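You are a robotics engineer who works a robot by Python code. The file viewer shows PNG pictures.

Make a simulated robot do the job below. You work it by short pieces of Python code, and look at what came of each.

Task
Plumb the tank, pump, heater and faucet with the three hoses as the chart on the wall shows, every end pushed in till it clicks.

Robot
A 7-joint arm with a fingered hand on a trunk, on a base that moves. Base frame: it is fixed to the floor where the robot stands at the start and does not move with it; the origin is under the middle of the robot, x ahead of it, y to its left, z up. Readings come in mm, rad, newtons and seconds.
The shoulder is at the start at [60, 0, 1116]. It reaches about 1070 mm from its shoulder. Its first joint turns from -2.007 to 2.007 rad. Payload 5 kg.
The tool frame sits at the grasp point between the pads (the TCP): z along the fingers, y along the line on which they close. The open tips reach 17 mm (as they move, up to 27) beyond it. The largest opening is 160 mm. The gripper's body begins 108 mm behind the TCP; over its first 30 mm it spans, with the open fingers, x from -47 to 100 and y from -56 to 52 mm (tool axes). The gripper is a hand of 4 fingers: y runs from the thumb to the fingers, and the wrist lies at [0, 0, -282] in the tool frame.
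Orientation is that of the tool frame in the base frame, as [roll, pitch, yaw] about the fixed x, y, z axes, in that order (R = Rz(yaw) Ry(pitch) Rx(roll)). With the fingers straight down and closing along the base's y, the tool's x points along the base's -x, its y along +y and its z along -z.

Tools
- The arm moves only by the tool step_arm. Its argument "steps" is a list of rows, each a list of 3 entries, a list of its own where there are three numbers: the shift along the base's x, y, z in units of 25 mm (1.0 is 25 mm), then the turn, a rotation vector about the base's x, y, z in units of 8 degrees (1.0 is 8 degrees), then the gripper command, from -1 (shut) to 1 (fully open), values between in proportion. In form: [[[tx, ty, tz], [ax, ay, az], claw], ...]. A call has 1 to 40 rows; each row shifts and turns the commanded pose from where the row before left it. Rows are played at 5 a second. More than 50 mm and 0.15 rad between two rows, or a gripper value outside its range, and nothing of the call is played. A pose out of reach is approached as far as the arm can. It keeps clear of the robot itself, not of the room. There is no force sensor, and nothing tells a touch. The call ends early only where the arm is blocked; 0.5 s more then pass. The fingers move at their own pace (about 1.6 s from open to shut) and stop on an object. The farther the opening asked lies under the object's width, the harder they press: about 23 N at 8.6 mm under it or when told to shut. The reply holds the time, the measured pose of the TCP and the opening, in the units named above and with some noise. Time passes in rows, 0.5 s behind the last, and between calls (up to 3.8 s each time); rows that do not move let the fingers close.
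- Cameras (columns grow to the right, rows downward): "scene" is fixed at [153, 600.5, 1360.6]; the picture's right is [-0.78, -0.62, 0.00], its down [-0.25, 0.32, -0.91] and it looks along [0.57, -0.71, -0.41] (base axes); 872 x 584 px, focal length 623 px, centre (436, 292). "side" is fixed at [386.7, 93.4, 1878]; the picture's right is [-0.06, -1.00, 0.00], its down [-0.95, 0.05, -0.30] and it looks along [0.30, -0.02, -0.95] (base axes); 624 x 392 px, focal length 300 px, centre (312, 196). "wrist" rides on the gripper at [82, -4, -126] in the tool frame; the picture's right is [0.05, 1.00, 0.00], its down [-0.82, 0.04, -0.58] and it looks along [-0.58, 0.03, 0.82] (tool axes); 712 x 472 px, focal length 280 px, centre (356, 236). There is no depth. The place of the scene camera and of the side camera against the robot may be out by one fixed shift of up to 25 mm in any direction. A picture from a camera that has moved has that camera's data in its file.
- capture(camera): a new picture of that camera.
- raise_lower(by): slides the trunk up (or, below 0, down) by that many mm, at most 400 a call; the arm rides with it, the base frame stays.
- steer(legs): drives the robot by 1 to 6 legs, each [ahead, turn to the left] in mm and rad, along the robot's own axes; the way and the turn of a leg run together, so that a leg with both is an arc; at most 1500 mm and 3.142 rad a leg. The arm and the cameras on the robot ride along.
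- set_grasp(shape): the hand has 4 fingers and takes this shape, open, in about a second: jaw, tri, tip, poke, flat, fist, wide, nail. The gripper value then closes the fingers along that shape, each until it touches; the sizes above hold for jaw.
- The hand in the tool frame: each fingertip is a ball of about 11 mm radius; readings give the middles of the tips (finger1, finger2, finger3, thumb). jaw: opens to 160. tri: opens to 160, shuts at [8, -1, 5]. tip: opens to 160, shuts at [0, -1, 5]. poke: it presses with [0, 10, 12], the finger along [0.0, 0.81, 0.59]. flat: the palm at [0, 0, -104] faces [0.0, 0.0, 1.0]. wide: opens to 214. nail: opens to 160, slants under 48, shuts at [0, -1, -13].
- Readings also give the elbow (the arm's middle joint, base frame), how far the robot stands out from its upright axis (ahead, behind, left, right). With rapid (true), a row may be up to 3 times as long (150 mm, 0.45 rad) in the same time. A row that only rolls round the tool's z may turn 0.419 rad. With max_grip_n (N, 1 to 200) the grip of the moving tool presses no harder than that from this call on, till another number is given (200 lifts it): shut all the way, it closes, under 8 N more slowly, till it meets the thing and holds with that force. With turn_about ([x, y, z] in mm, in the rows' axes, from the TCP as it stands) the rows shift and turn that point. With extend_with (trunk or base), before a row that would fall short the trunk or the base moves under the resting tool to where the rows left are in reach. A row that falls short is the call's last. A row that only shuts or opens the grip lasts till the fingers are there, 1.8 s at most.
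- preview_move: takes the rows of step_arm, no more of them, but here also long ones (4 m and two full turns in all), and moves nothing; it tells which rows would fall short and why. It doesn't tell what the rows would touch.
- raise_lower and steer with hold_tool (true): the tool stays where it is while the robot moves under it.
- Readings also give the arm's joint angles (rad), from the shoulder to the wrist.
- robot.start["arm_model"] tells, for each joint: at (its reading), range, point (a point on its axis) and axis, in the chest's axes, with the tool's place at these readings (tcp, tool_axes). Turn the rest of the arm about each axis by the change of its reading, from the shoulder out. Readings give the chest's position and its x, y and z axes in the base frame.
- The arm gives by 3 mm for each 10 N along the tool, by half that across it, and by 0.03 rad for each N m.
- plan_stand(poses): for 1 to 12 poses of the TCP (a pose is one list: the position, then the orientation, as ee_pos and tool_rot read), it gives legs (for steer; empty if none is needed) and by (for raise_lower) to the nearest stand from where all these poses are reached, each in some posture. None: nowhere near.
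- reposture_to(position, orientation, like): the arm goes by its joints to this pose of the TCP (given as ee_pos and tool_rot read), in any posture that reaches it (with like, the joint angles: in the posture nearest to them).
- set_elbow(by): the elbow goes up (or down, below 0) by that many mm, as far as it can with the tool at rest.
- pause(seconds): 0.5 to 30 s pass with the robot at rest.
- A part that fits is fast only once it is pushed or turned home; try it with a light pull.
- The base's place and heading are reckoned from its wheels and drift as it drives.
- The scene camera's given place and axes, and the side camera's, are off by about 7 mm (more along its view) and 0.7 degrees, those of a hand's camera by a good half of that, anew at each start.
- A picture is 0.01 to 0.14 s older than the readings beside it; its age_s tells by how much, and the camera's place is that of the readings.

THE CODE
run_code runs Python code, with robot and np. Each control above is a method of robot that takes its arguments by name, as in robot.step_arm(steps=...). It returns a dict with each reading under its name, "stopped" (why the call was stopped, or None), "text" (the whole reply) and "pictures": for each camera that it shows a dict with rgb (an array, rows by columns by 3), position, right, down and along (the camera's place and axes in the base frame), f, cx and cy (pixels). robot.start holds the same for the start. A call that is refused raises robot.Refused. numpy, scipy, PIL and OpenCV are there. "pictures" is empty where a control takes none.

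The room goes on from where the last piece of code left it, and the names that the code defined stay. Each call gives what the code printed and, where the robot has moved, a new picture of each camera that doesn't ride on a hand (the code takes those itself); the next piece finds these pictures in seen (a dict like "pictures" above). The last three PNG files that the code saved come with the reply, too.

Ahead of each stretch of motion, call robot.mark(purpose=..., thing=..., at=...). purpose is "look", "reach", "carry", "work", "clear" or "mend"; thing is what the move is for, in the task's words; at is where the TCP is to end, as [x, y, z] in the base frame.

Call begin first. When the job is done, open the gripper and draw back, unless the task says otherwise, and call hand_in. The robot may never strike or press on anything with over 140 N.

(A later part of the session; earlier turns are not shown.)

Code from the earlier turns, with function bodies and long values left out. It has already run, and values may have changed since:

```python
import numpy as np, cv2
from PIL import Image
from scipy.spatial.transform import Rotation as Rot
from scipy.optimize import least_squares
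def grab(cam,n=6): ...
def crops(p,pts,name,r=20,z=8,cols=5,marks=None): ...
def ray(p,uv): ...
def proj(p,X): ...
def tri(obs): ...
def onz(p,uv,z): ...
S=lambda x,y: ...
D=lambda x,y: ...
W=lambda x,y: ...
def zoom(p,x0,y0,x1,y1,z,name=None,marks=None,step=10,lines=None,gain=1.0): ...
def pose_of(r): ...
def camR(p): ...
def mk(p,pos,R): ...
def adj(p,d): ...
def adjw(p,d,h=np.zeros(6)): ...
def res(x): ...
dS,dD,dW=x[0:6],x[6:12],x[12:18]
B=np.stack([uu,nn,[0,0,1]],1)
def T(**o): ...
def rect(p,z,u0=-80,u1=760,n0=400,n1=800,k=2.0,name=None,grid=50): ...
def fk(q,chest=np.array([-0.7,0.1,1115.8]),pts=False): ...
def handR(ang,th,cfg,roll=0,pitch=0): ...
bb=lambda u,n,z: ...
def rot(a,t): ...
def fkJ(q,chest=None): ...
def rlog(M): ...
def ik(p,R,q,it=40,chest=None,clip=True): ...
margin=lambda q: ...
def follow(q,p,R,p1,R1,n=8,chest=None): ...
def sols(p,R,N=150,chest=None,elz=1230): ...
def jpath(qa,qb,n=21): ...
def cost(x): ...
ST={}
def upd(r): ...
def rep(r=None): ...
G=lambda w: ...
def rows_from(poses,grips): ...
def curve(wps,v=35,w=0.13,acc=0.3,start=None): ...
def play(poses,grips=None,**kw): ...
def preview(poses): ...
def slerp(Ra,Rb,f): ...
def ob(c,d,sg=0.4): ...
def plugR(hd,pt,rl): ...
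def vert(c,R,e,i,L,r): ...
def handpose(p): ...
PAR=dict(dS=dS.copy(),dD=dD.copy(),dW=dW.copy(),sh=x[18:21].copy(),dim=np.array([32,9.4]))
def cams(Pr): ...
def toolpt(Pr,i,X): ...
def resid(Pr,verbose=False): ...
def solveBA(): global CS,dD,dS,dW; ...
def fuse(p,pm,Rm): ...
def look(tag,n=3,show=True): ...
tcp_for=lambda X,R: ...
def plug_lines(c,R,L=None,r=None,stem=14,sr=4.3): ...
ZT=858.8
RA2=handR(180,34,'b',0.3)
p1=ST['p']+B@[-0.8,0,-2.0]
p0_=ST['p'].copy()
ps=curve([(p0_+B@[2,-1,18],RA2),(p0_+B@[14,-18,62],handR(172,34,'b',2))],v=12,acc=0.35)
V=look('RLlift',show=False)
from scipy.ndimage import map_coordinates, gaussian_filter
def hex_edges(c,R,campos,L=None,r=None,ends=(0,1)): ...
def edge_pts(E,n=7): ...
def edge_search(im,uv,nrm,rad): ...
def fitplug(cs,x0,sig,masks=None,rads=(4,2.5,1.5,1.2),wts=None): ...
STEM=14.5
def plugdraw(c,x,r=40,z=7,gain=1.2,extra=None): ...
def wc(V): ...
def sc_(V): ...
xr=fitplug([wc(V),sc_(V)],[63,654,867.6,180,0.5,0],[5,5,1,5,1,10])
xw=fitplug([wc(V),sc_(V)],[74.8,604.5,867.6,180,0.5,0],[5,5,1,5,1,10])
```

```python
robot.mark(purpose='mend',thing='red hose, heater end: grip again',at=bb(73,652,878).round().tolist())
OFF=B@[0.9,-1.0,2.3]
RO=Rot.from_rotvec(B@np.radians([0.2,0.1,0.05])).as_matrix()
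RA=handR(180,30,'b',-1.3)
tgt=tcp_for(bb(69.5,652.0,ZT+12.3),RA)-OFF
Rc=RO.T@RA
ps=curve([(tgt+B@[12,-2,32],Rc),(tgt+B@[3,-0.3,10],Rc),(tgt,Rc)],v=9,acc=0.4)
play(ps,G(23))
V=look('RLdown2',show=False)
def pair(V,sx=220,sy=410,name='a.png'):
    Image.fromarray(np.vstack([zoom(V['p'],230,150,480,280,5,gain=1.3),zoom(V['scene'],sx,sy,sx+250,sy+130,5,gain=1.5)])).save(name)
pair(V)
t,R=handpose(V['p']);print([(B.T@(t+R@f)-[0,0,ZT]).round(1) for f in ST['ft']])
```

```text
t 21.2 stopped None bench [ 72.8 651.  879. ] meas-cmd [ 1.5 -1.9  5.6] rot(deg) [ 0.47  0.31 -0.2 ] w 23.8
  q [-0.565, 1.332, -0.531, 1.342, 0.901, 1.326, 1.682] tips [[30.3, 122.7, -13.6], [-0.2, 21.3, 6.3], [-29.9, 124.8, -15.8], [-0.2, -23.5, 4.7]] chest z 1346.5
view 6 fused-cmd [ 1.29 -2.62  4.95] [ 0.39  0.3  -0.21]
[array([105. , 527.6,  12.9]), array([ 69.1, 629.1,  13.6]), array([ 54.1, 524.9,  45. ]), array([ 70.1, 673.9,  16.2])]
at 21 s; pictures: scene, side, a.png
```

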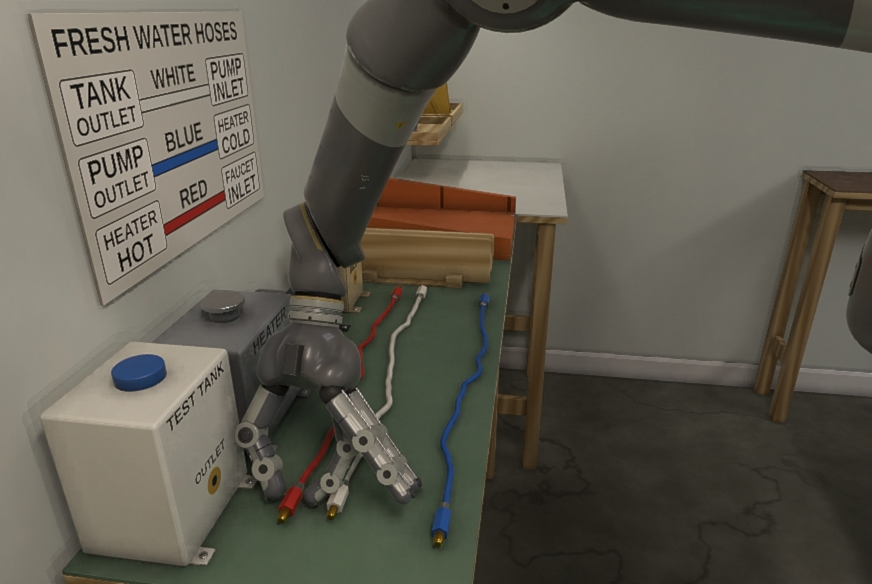

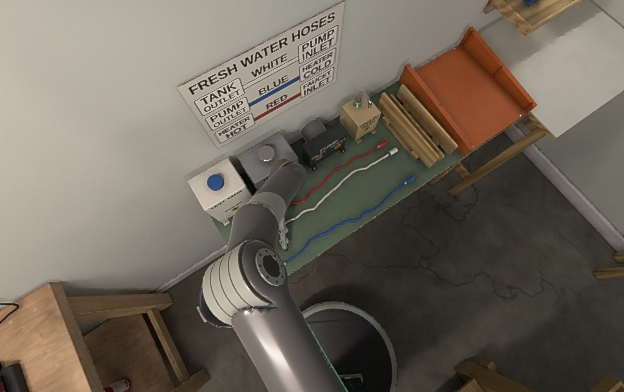

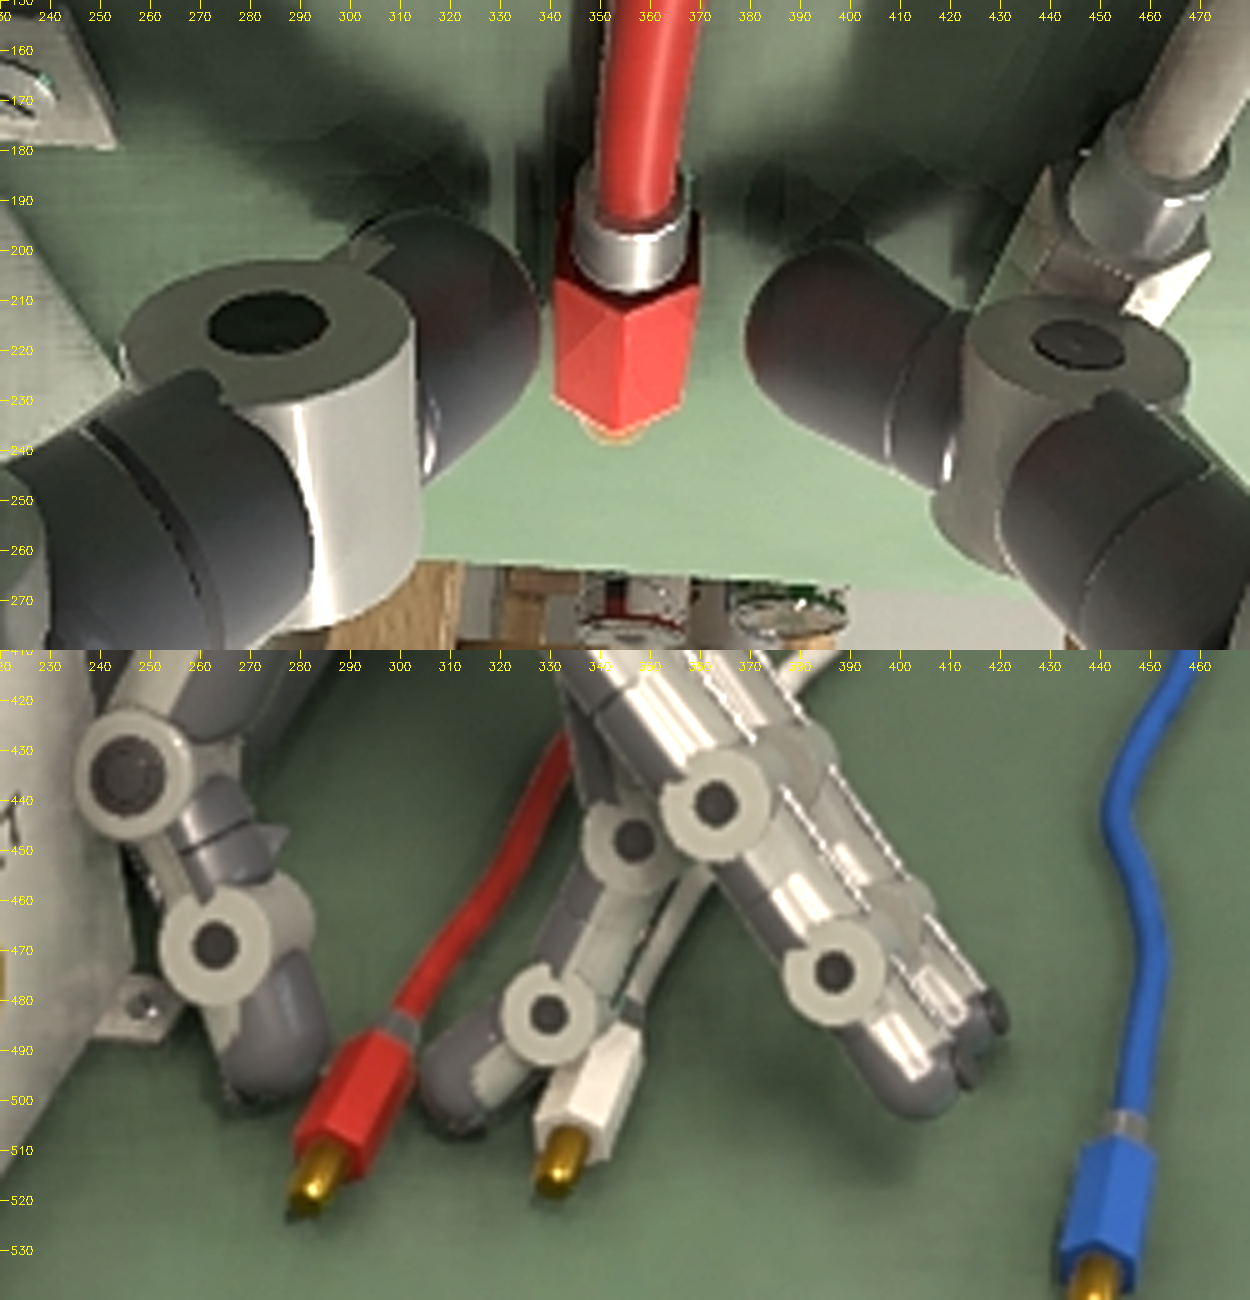

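```python
p1=ST['p']+B@[0,-1.5,0.7]
play([(p1,Rc),(p1,Rc),(p1,Rc)],[-1,-1,-1],max_grip_n=7)
V=look('RLgrip2',show=False);pair(V)
t,R=handpose(V['p']);print([(B.T@(t+R@f)-[0,0,ZT]).round(1) for f in ST['ft']])
```

```text
t 22.3 stopped None bench [ 71.4 654.  879. ] meas-cmd [0.2 2.6 4.9] rot(deg) [ 0.71  0.48 -0.  ] w 9.3
  q [-0.565, 1.332, -0.531, 1.337, 0.899, 1.332, 1.682] tips [[29.1, 120.7, -12.4], [0.4, 13.6, 5.9], [-30.0, 124.0, -13.7], [0.4, -17.6, 3.2]] chest z 1347.4
view 7 fused-cmd [-0.12  1.79  4.54] [0.6  0.44 0.09]
[array([102.6, 532.7,  12.2]), array([ 68.5, 639.8,  14.1]), array([ 52.2, 528.4,  43.1]), array([ 69.8, 670.9,  17.4])]
at 22 s; pictures: scene, side, a.png
```

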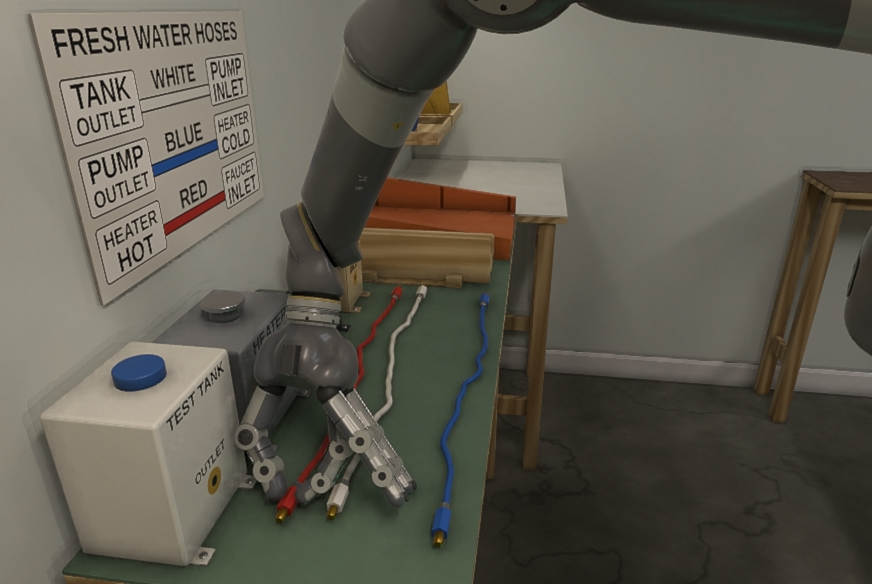

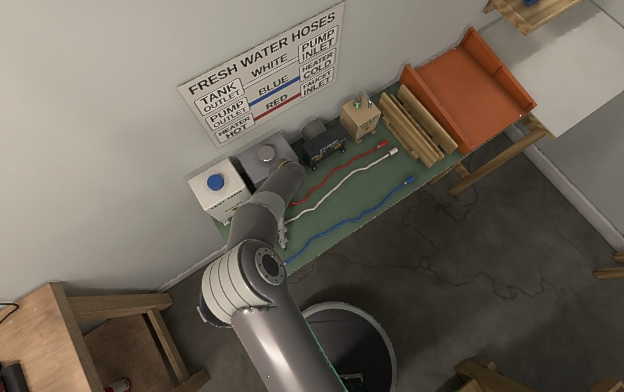

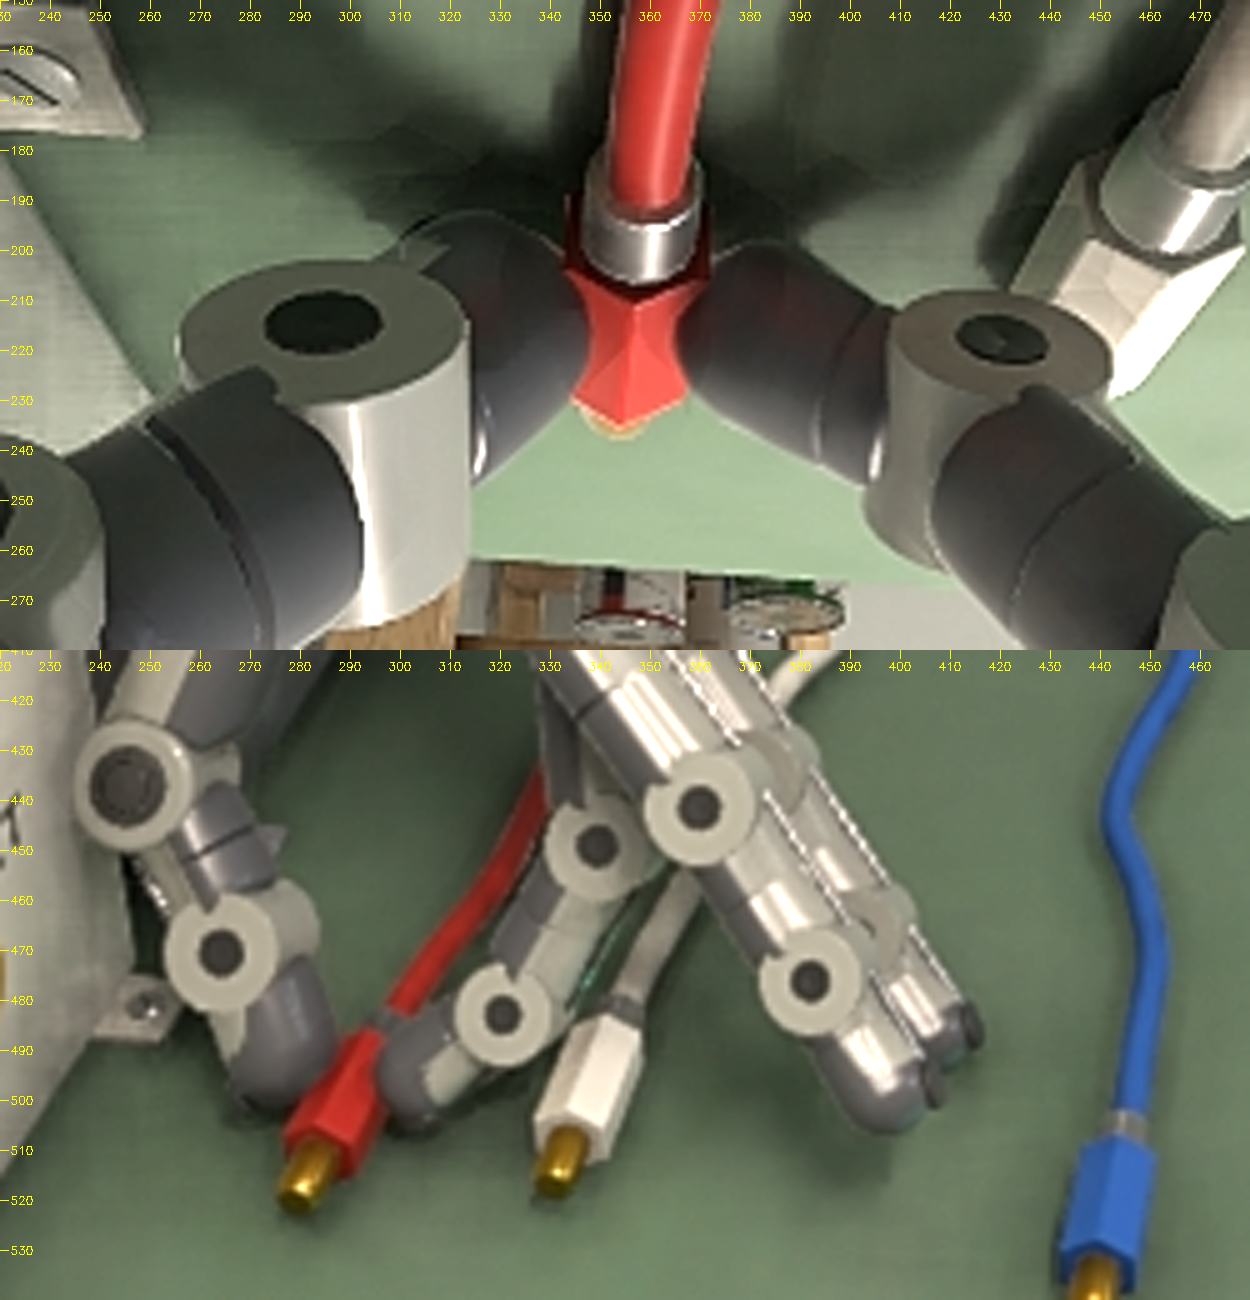

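```python
p1=ST['p'].copy()
play([(p1+B@[0,1.5,6],Rc),(p1+B@[0,1.0,14],Rc),(p1+B@[0,0,17],Rc)],-1)
V=look('RLlift2',show=False);pair(V)
t,R=handpose(V['p']);print([(B.T@(t+R@f)-[0,0,ZT]).round(1) for f in ST['ft']])
```

```text
t 23.5 stopped None bench [ 71.1 650.  893.3] meas-cmd [-0.2 -1.4  2.2] rot(deg) [0.07 0.36 0.2 ] w 2.5
  q [-0.574, 1.3, -0.538, 1.361, 0.876, 1.342, 1.689] tips [[30.1, 113.5, -6.2], [0.0, 9.1, 5.5], [-30.6, 112.4, -6.1], [0.0, -12.6, 4.3]] chest z 1347.4
view 8 fused-cmd [-0.56 -1.09  2.08] [0.02 0.34 0.14]
[array([100. , 537.1,  22.4]), array([ 67.9, 641.3,  29.4]), array([ 47.5, 537.5,  52.9]), array([ 68.5, 663. ,  30.9])]
at 24 s; pictures: scene, side, a.png
```

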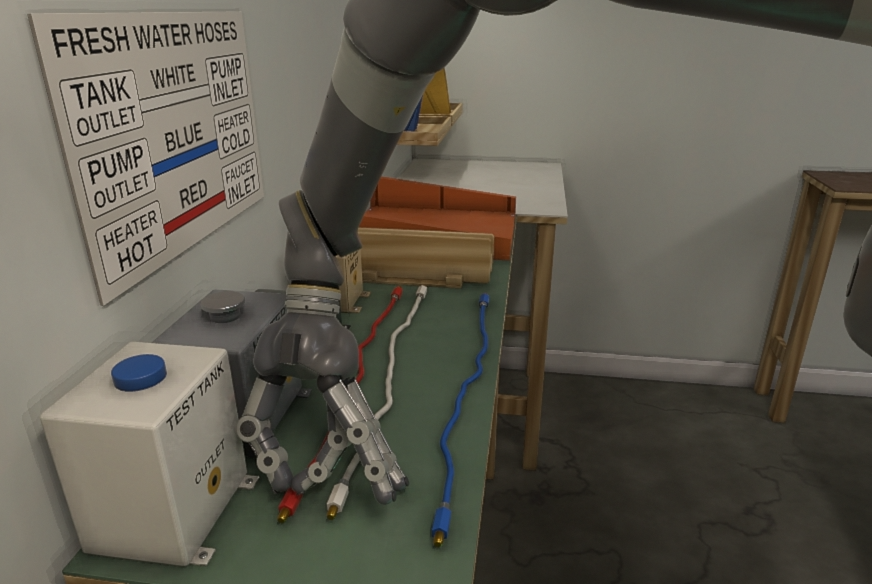

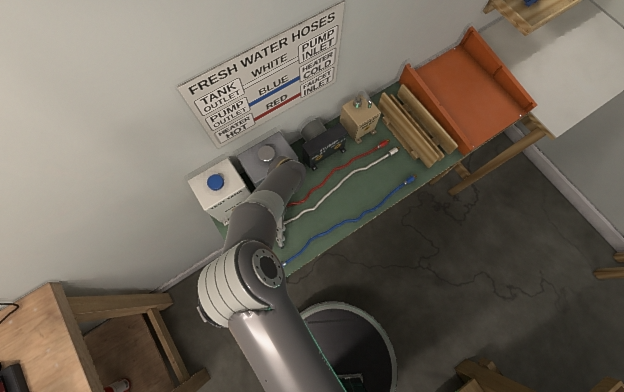

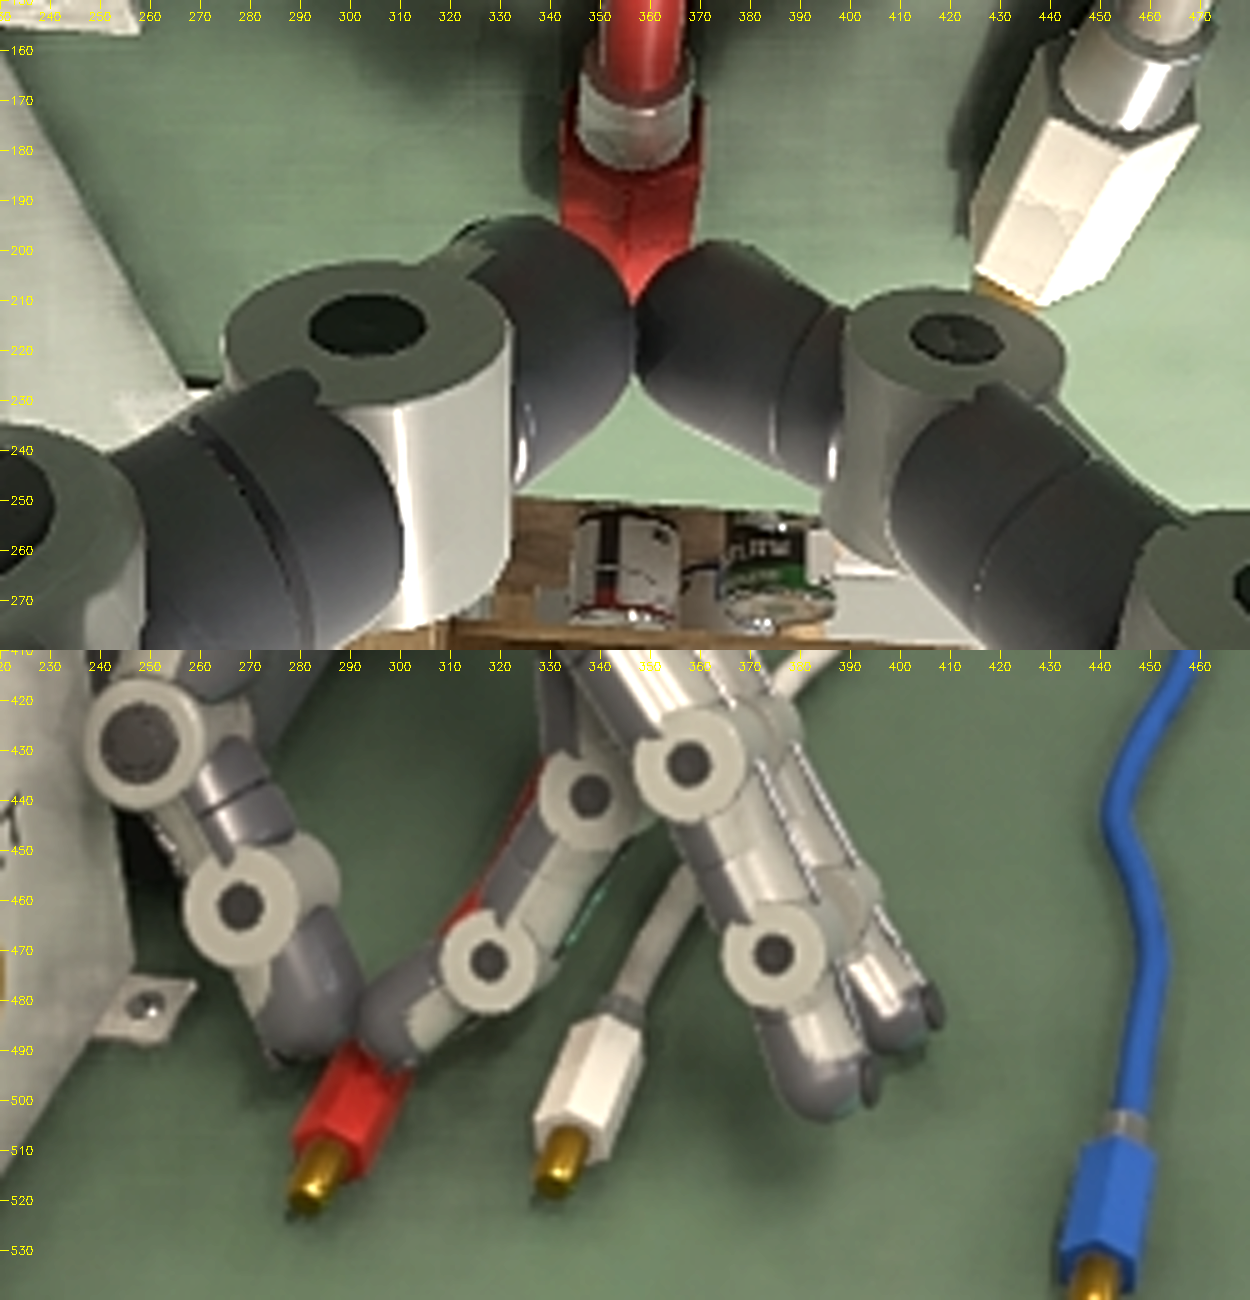

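```python
robot.mark(purpose='mend',thing='red and white hose ends: slide apart, away from the tank',at=bb(67,620,880).round().tolist())
OFF=B@[0.3,-1.0,2.1]
zc=879.9
wps=[(bb(67,651.6,zc)-OFF,Rc)]
ps=[(ST['p'],ST['R'])]+curve(wps,v=6,acc=0.5);gs=[G(23)]*len(ps)
play(ps,gs,max_grip_n=200)
Rs=RO.T@handR(180,19,'b',1.0)
ps=curve([(bb(66,641,zc)-OFF,slerp(Rc,Rs,0.3)),(bb(65.5,620.5,zc+0.3)-OFF,Rs)],v=5,w=0.05,acc=0.5)
n=len(ps);gs=[G(23)]*3+[G(w) for w in np.linspace(27,38,n-3)]
play(ps,gs)
V=look('sweep',show=False);pair(V,sx=240)
t,R=handpose(V['p']);print([(B.T@(t+R@f)-[0,0,ZT]).round(1) for f in ST['ft']])
```

```text
t 25.5 stopped None bench [ 67.6 650.7 879.5] meas-cmd [ 0.9 -1.9  1.7] rot(deg) [ 0.62  0.14 -0.28] w 21.9
  q [-0.576, 1.321, -0.527, 1.36, 0.908, 1.312, 1.689] tips [[30.1, 123.8, -15.5], [0.2, 22.0, 7.0], [-30.2, 124.9, -14.9], [0.0, -23.8, 4.5]] chest z 1347.4
t 27.4 stopped None bench [ 63.7 620.5 881.1] meas-cmd [-1.5 -1.   3. ] rot(deg) [0.3  0.18 0.04] w 39.9
  q [-0.737, 1.262, -0.609, 1.515, 0.929, 1.159, 1.794] tips [[30.1, 123.8, -15.5], [-0.5, 29.1, 5.0], [-30.2, 124.9, -14.9], [0.9, -34.1, 4.0]] chest z 1347.4
view 9 fused-cmd [-1.56 -0.65  2.24] [0.23 0.3  0.  ]
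[array([ 97.1, 497.1,  28.4]), array([ 61.5, 591.7,  17.5]), array([ 39.9, 496.4,  47.7]), array([ 63.2, 654.9,  16.9])]
at 27 s; pictures: scene, side, a.png
```

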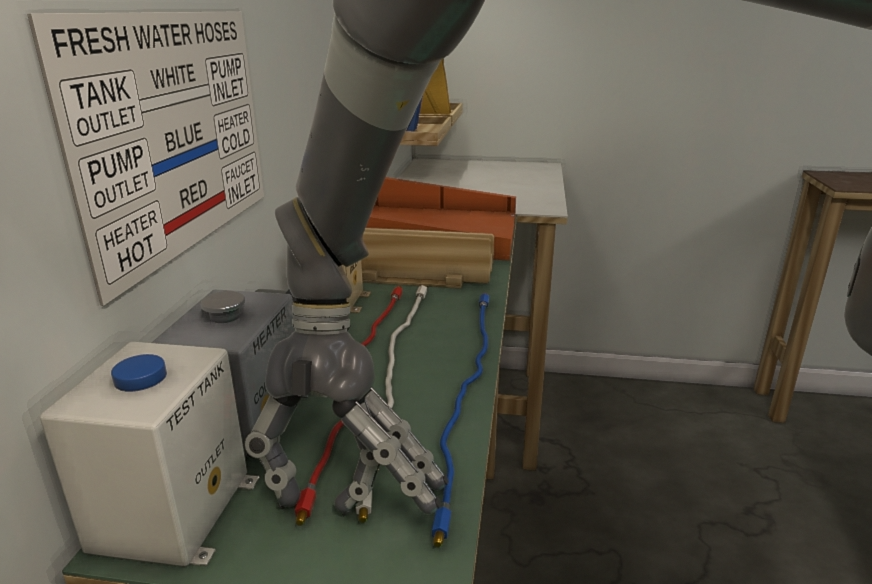

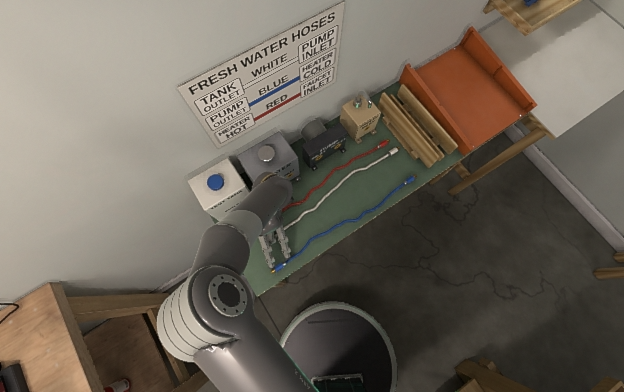

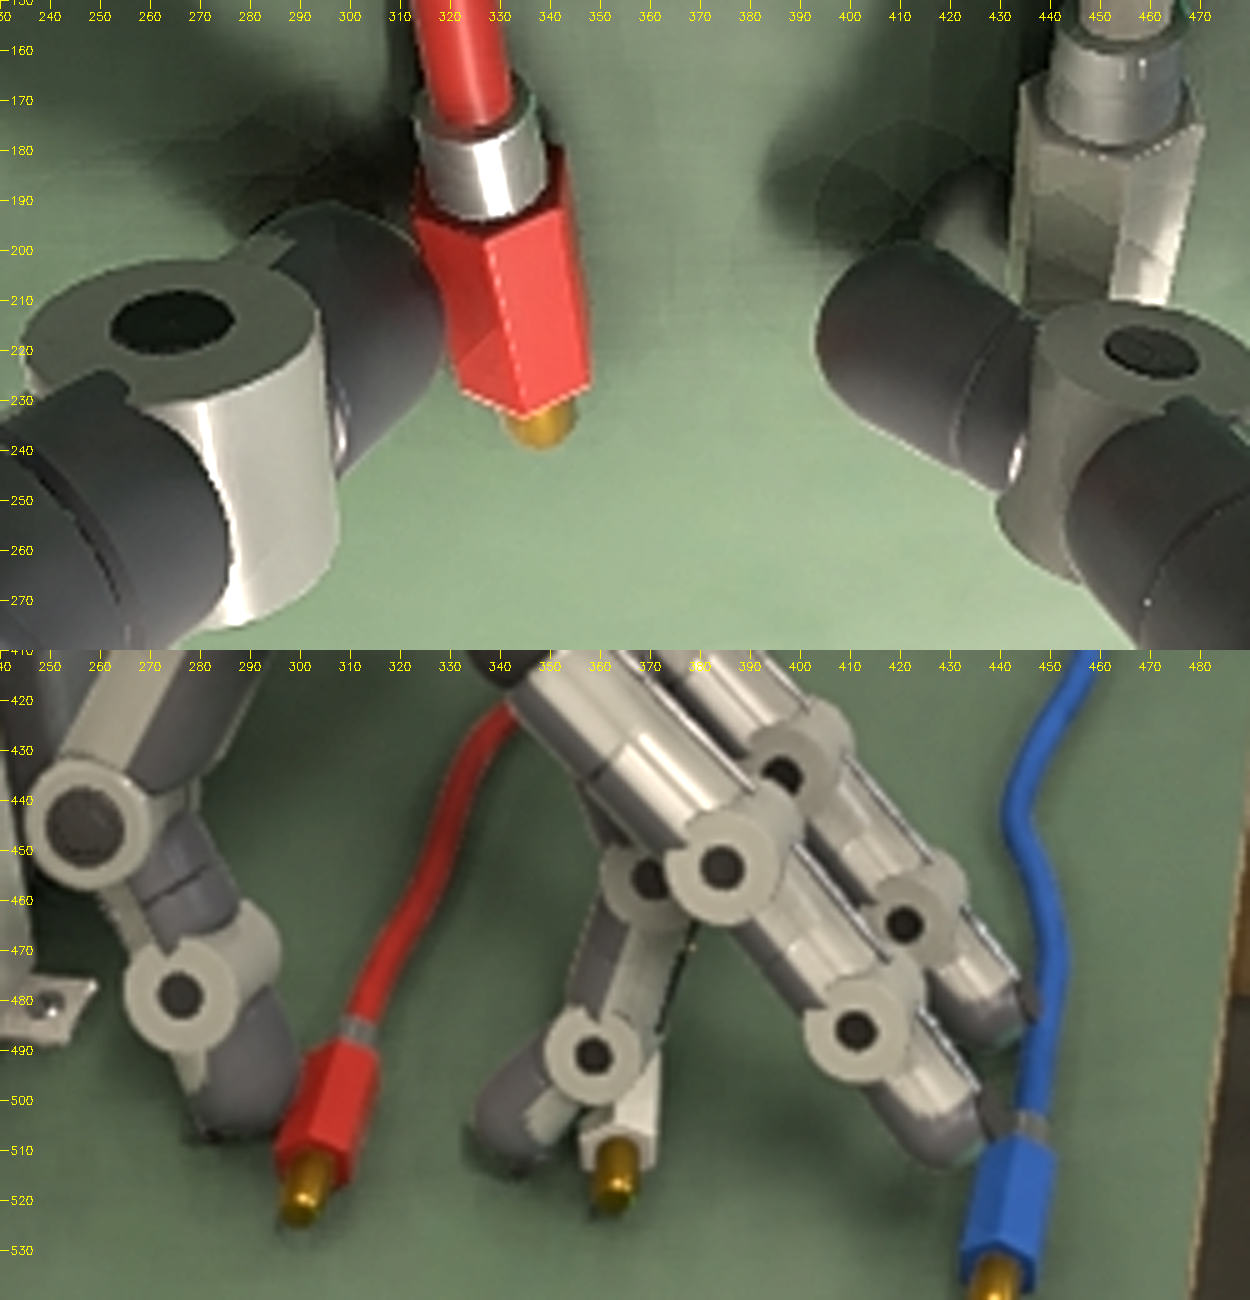

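```python
robot.mark(purpose='mend',thing='red hose, heater end: grip with the nails',at=bb(80,634,865).round().tolist())
Rn=RO.T@handR(186,14,'b',1.0)
ps=curve([(ST['p']+B@[2,2,16],ST['R']),(bb(78,606,925)-OFF,Rn)],v=16,acc=0.5)
play(ps,G(38))
r=robot.set_grasp(shape='nail');upd(r);ST['g']=1.0;rep()
p1=bb(84,622,915)-OFF
ps=[(ST['p'],Rn)]+curve([(p1,Rn)],v=8,acc=0.5)
play(ps,G(26))
V=look('nailhover',show=True);pair(V,sx=230,sy=380)
t,R=handpose(V['p']);print([(B.T@(t+R@f)-[0,0,ZT]).round(1) for f in ST['ft']])
```

```text
t 28.8 stopped None bench [ 77.9 605.8 925.1] meas-cmd [ 0.2 -1.2  2.2] rot(deg) [ 0.28  0.09 -0.19] w 38.3
  q [-0.817, 1.159, -0.682, 1.616, 0.84, 1.141, 1.761] tips [[30.1, 123.8, -15.5], [-0.5, 30.1, 5.7], [-30.2, 124.9, -14.9], [0.3, -31.8, 4.3]] chest z 1344.0
t 29.7 stopped None bench [ 77.9 606.  924.8] meas-cmd [ 0.2 -1.   1.9] rot(deg) [ 0.17  0.08 -0.17] w 159.2
  q [-0.817, 1.161, -0.682, 1.614, 0.84, 1.143, 1.761] tips [[30.1, 123.8, -15.5], [-0.9, 88.9, 6.9], [-30.2, 124.9, -14.9], [-0.1, -88.9, 6.3]] chest z 1344.0
t 33.6 stopped None bench [ 84.8 624.  914.5] meas-cmd [1.1 1.  1.6] rot(deg) [-0.11  0.11 -0.15] w 26.7
  q [-0.789, 1.206, -0.679, 1.534, 0.824, 1.166, 1.784] tips [[29.8, 124.2, -14.7], [0.8, 23.7, -12.1], [-30.1, 122.1, -12.5], [0.1, -26.0, -13.6]] chest z 1344.0
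view 10 fused-cmd [0.57 1.07 0.85] [-0.12  0.09 -0.14]
[array([129.1, 504. ,  64.8]), array([ 90.3, 601.1,  67. ]), array([ 70.5, 500.4,  77.2]), array([ 85. , 650.6,  67.5])]
at 34 s; pictures: scene, side, w.png, a.png
```

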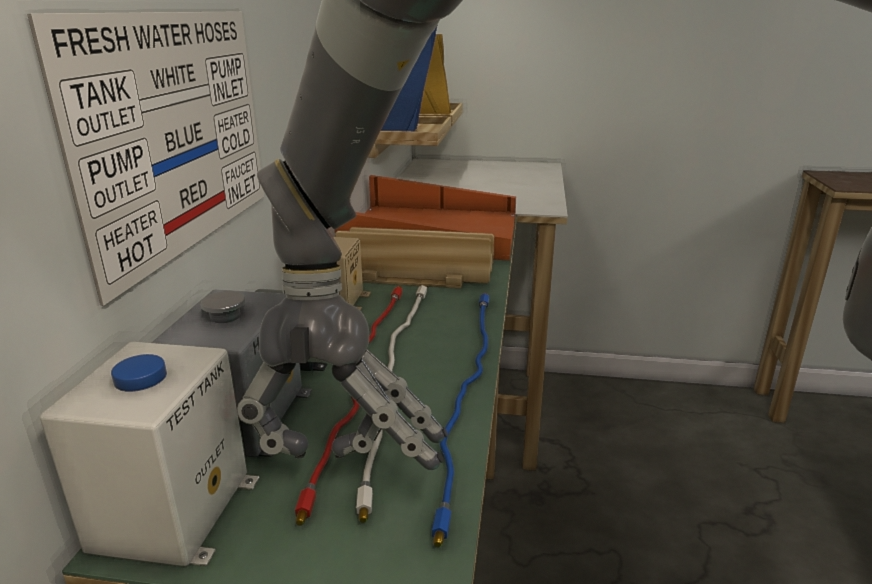

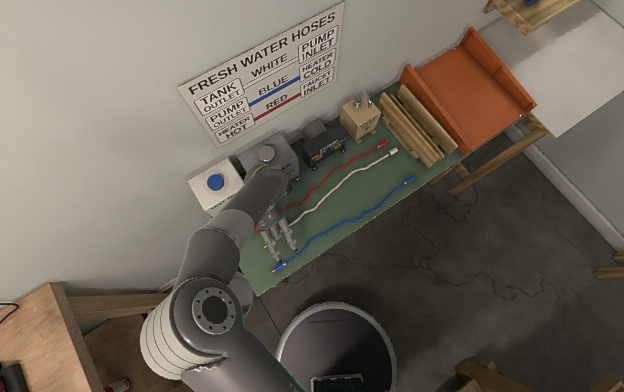

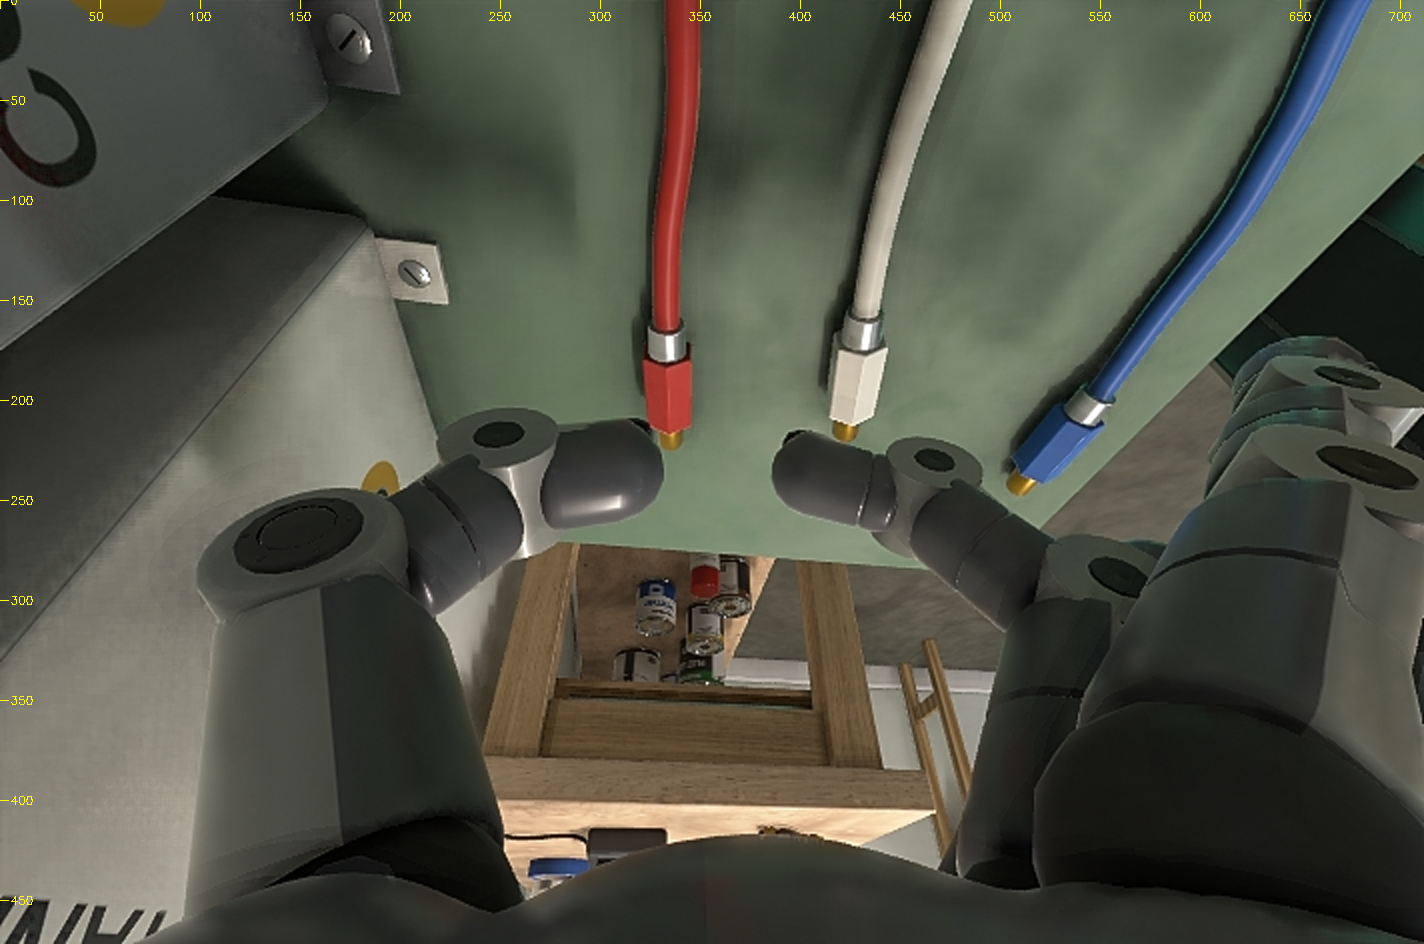

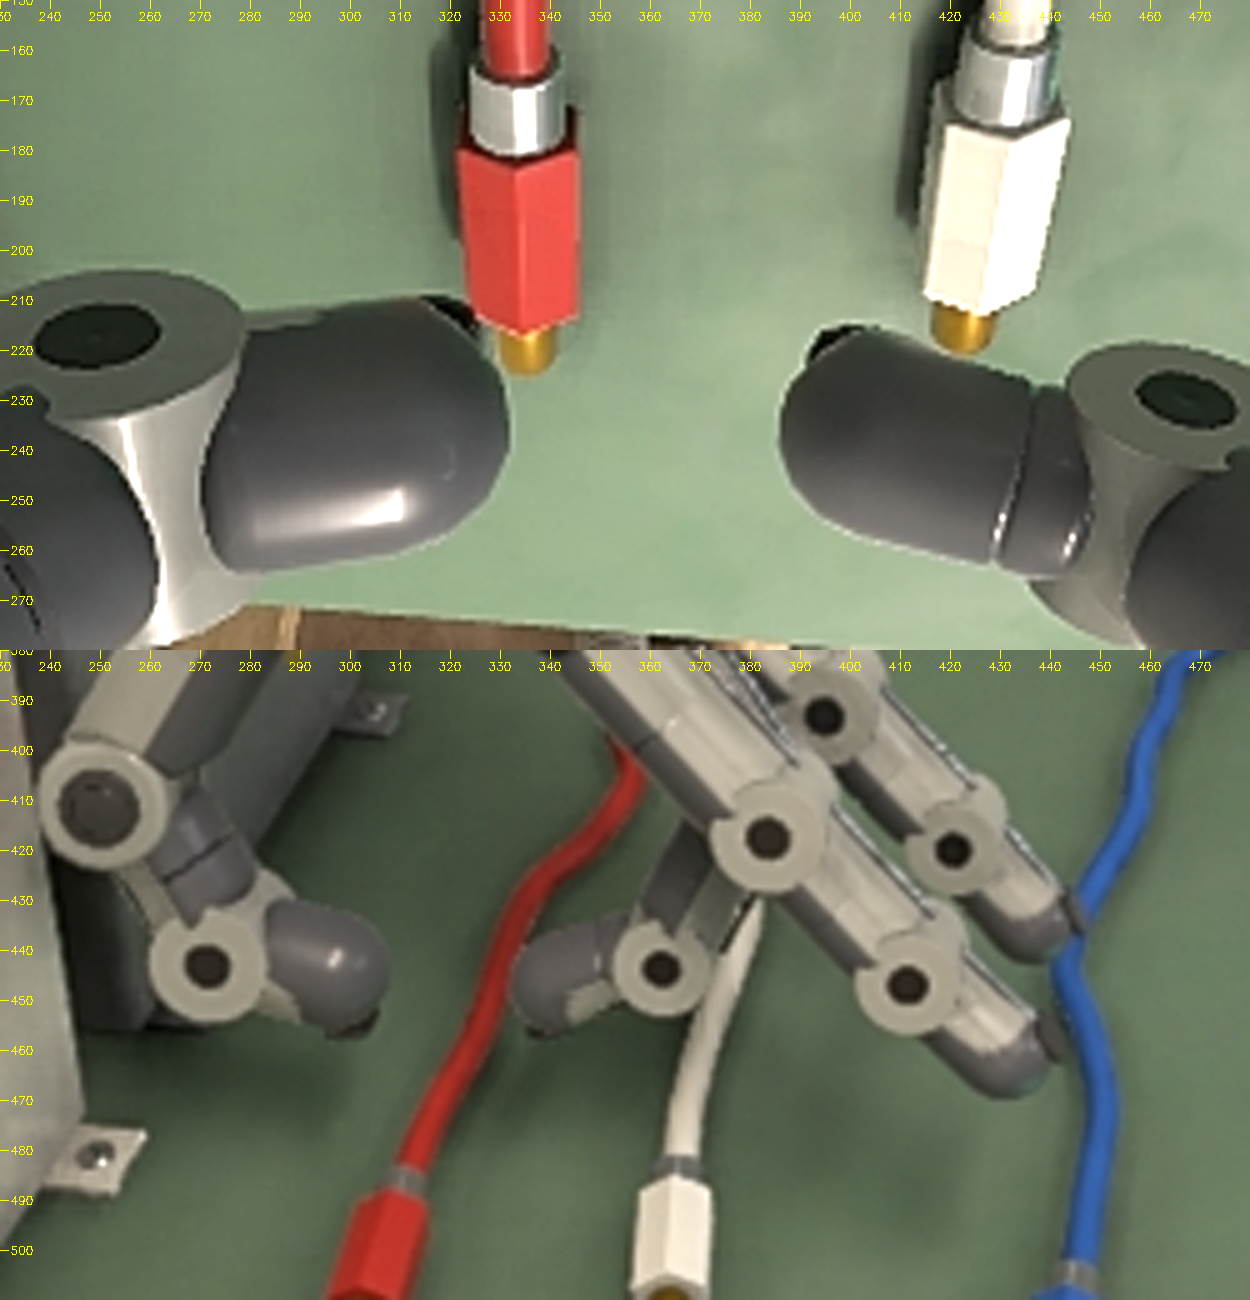

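```python
def capfit(V,us,uw,x0):
    t,R=handpose(V['p']);cw=wc(V);cs_=sc_(V)
    so=least_squares(lambda x:np.r_[proj(cs_,t+R@(x*[-1,1,1]))-us,(proj(cw,t+R@x)-uw)*0.6],x0);return so.x,so.fun
print('tk',capfit(V,(250,411.7),(149,267.5),[14,-66,-55]))
print('td',capfit(V,(271.3,443.2),(249.7,217),[13,-50,-15]))
print('fd',capfit(V,(362.3,443.8),(467,230),[11,50,-20]))
t,R=handpose(V['p'])
for nm,us,uw in [('thumb nail',(305,454.5),(325,215)),('finger nail',(336,455.5),(392,221)),('thumb ball',(297.5,444),(308.5,235)),('finger ball',(341.5,447),(405.5,237))]:
    X,e=tri([(sc_(V),np.array(us)),(wc(V),np.array(uw))]);print(nm,R.T@(X-t),np.array(e).ravel())
xr=fitplug([wc(V),sc_(V)],[61,636,867.6,188,0.5,0],[6,6,1,6,1,10],rads=(6,4,2.5,1.5,1.2))
xw=fitplug([wc(V),sc_(V)],[72,571,867.6,192,0.5,0],[6,6,1,6,1,10],rads=(6,4,2.5,1.5,1.2))
Image.fromarray(np.vstack([np.hstack([plugdraw(wc(V),x_),plugdraw(sc_(V),x_)]) for x_ in(xr,xw)])).save('a.png')
print(proj(wc(V),[PAR['s2'],PAR['s3'],PAR['t2a'],PAR['t2b']]))
```

```text
tk (array([ 15.652, -68.458, -58.472]), array([-0.908, -0.797,  0.455, -0.207]))
td (array([ 12.981, -48.502, -21.524]), array([-0.589, -0.128,  0.39 ,  0.031]))
fd (array([  9.81,  48.59, -19.71]), array([-0.623,  0.606,  0.421,  0.457]))
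thumb nail [  3.698 -17.582  -1.24 ] [-0.526 -0.067  1.087 -0.244]
finger nail [ 1.854 17.252 -1.242] [-0.406  0.047  0.835 -0.124]
thumb ball [  0.341 -24.238 -14.937] [-0.546 -0.114  1.218 -0.312]
finger ball [ -0.331  23.69  -12.047] [-0.881  0.137  1.924 -0.234]
plug [ 61.88 637.26 867.08 187.39   0.37   0.17] sd [0.16 0.06 0.14 0.34 0.46 0.61] rms 0.68 152
plug [ 75.67 574.04 867.   192.88  -0.35  10.6 ] sd [0.19 0.08 0.15 0.37 0.53 0.62] rms 0.87 152
[[208.698 136.667]
 [176.59   17.863]
 [226.224 152.485]
 [219.61  122.145]]
at 34 s; pictures: a.png
```

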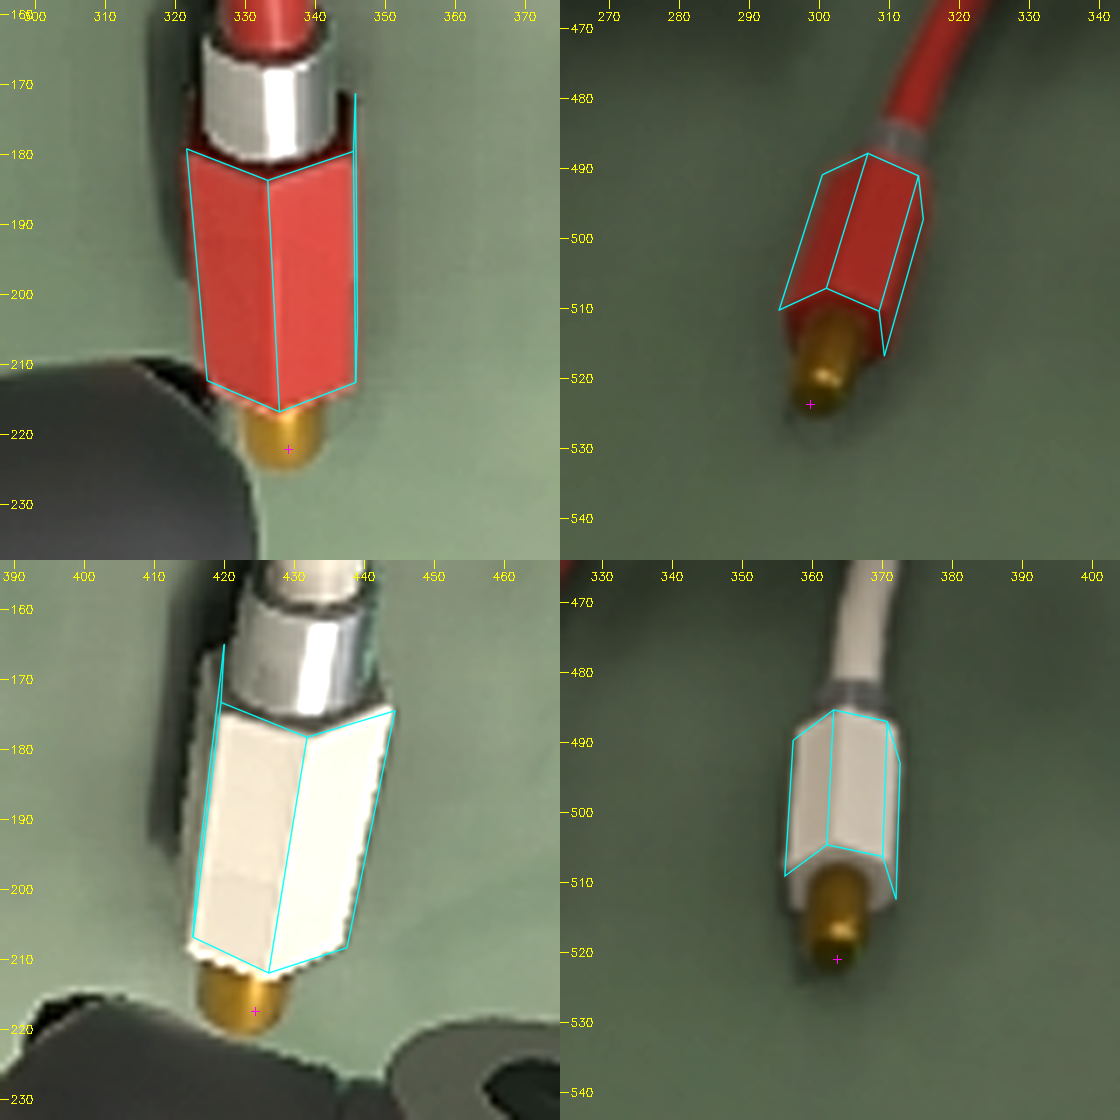

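```python
OFF=B@[0.5,0.7,1.0];RO=np.eye(3)
PINCH=np.array([0,0,-13.0])
hd=190.3
Rn=handR(hd,11,'b',1.0)
a=np.array([np.cos(np.radians(187.4)),np.sin(np.radians(187.4)),0])
pc=xr[:3]-a*8.5+[0,-0.8,0]
tgt=tcp_for(B@np.r_[pc[:2],0],Rn);tgt[2]=ZT-0.8;tgt=tgt-OFF
ps=curve([(tgt+B@[1,-0.5,22],Rn),(tgt,Rn)],v=10,acc=0.35)
play(ps,G(22.5))
V=look('naildown',show=False);pair(V,sx=230,sy=410)
t,R=handpose(V['p']);print([(B.T@(t+R@f)-[0,0,ZT]).round(1) for f in ST['ft']],pc)
```

```text
t 35.6 stopped None bench [ 67.9 634.9 859.3] meas-cmd [ 0.5 -1.2  2.3] rot(deg) [-0.09  0.22 -0.04] w 21.6
  q [-0.808, 1.319, -0.648, 1.436, 0.862, 1.084, 1.805] tips [[29.8, 124.2, -14.7], [-0.3, 21.0, -11.2], [-30.0, 125.2, -15.2], [-0.3, -24.3, -13.7]] chest z 1344.1
view 11 fused-cmd [-0.29 -1.45  1.91] [-0.1   0.29 -0.13]
[array([120.6, 518.3,  11. ]), array([ 72.7, 614.6,  11.5]), array([ 63.1, 507.2,  23.2]), array([ 65.1, 659.3,  13.2])] [ 70.31  637.55  867.082]
at 36 s; pictures: scene, side, a.png
```

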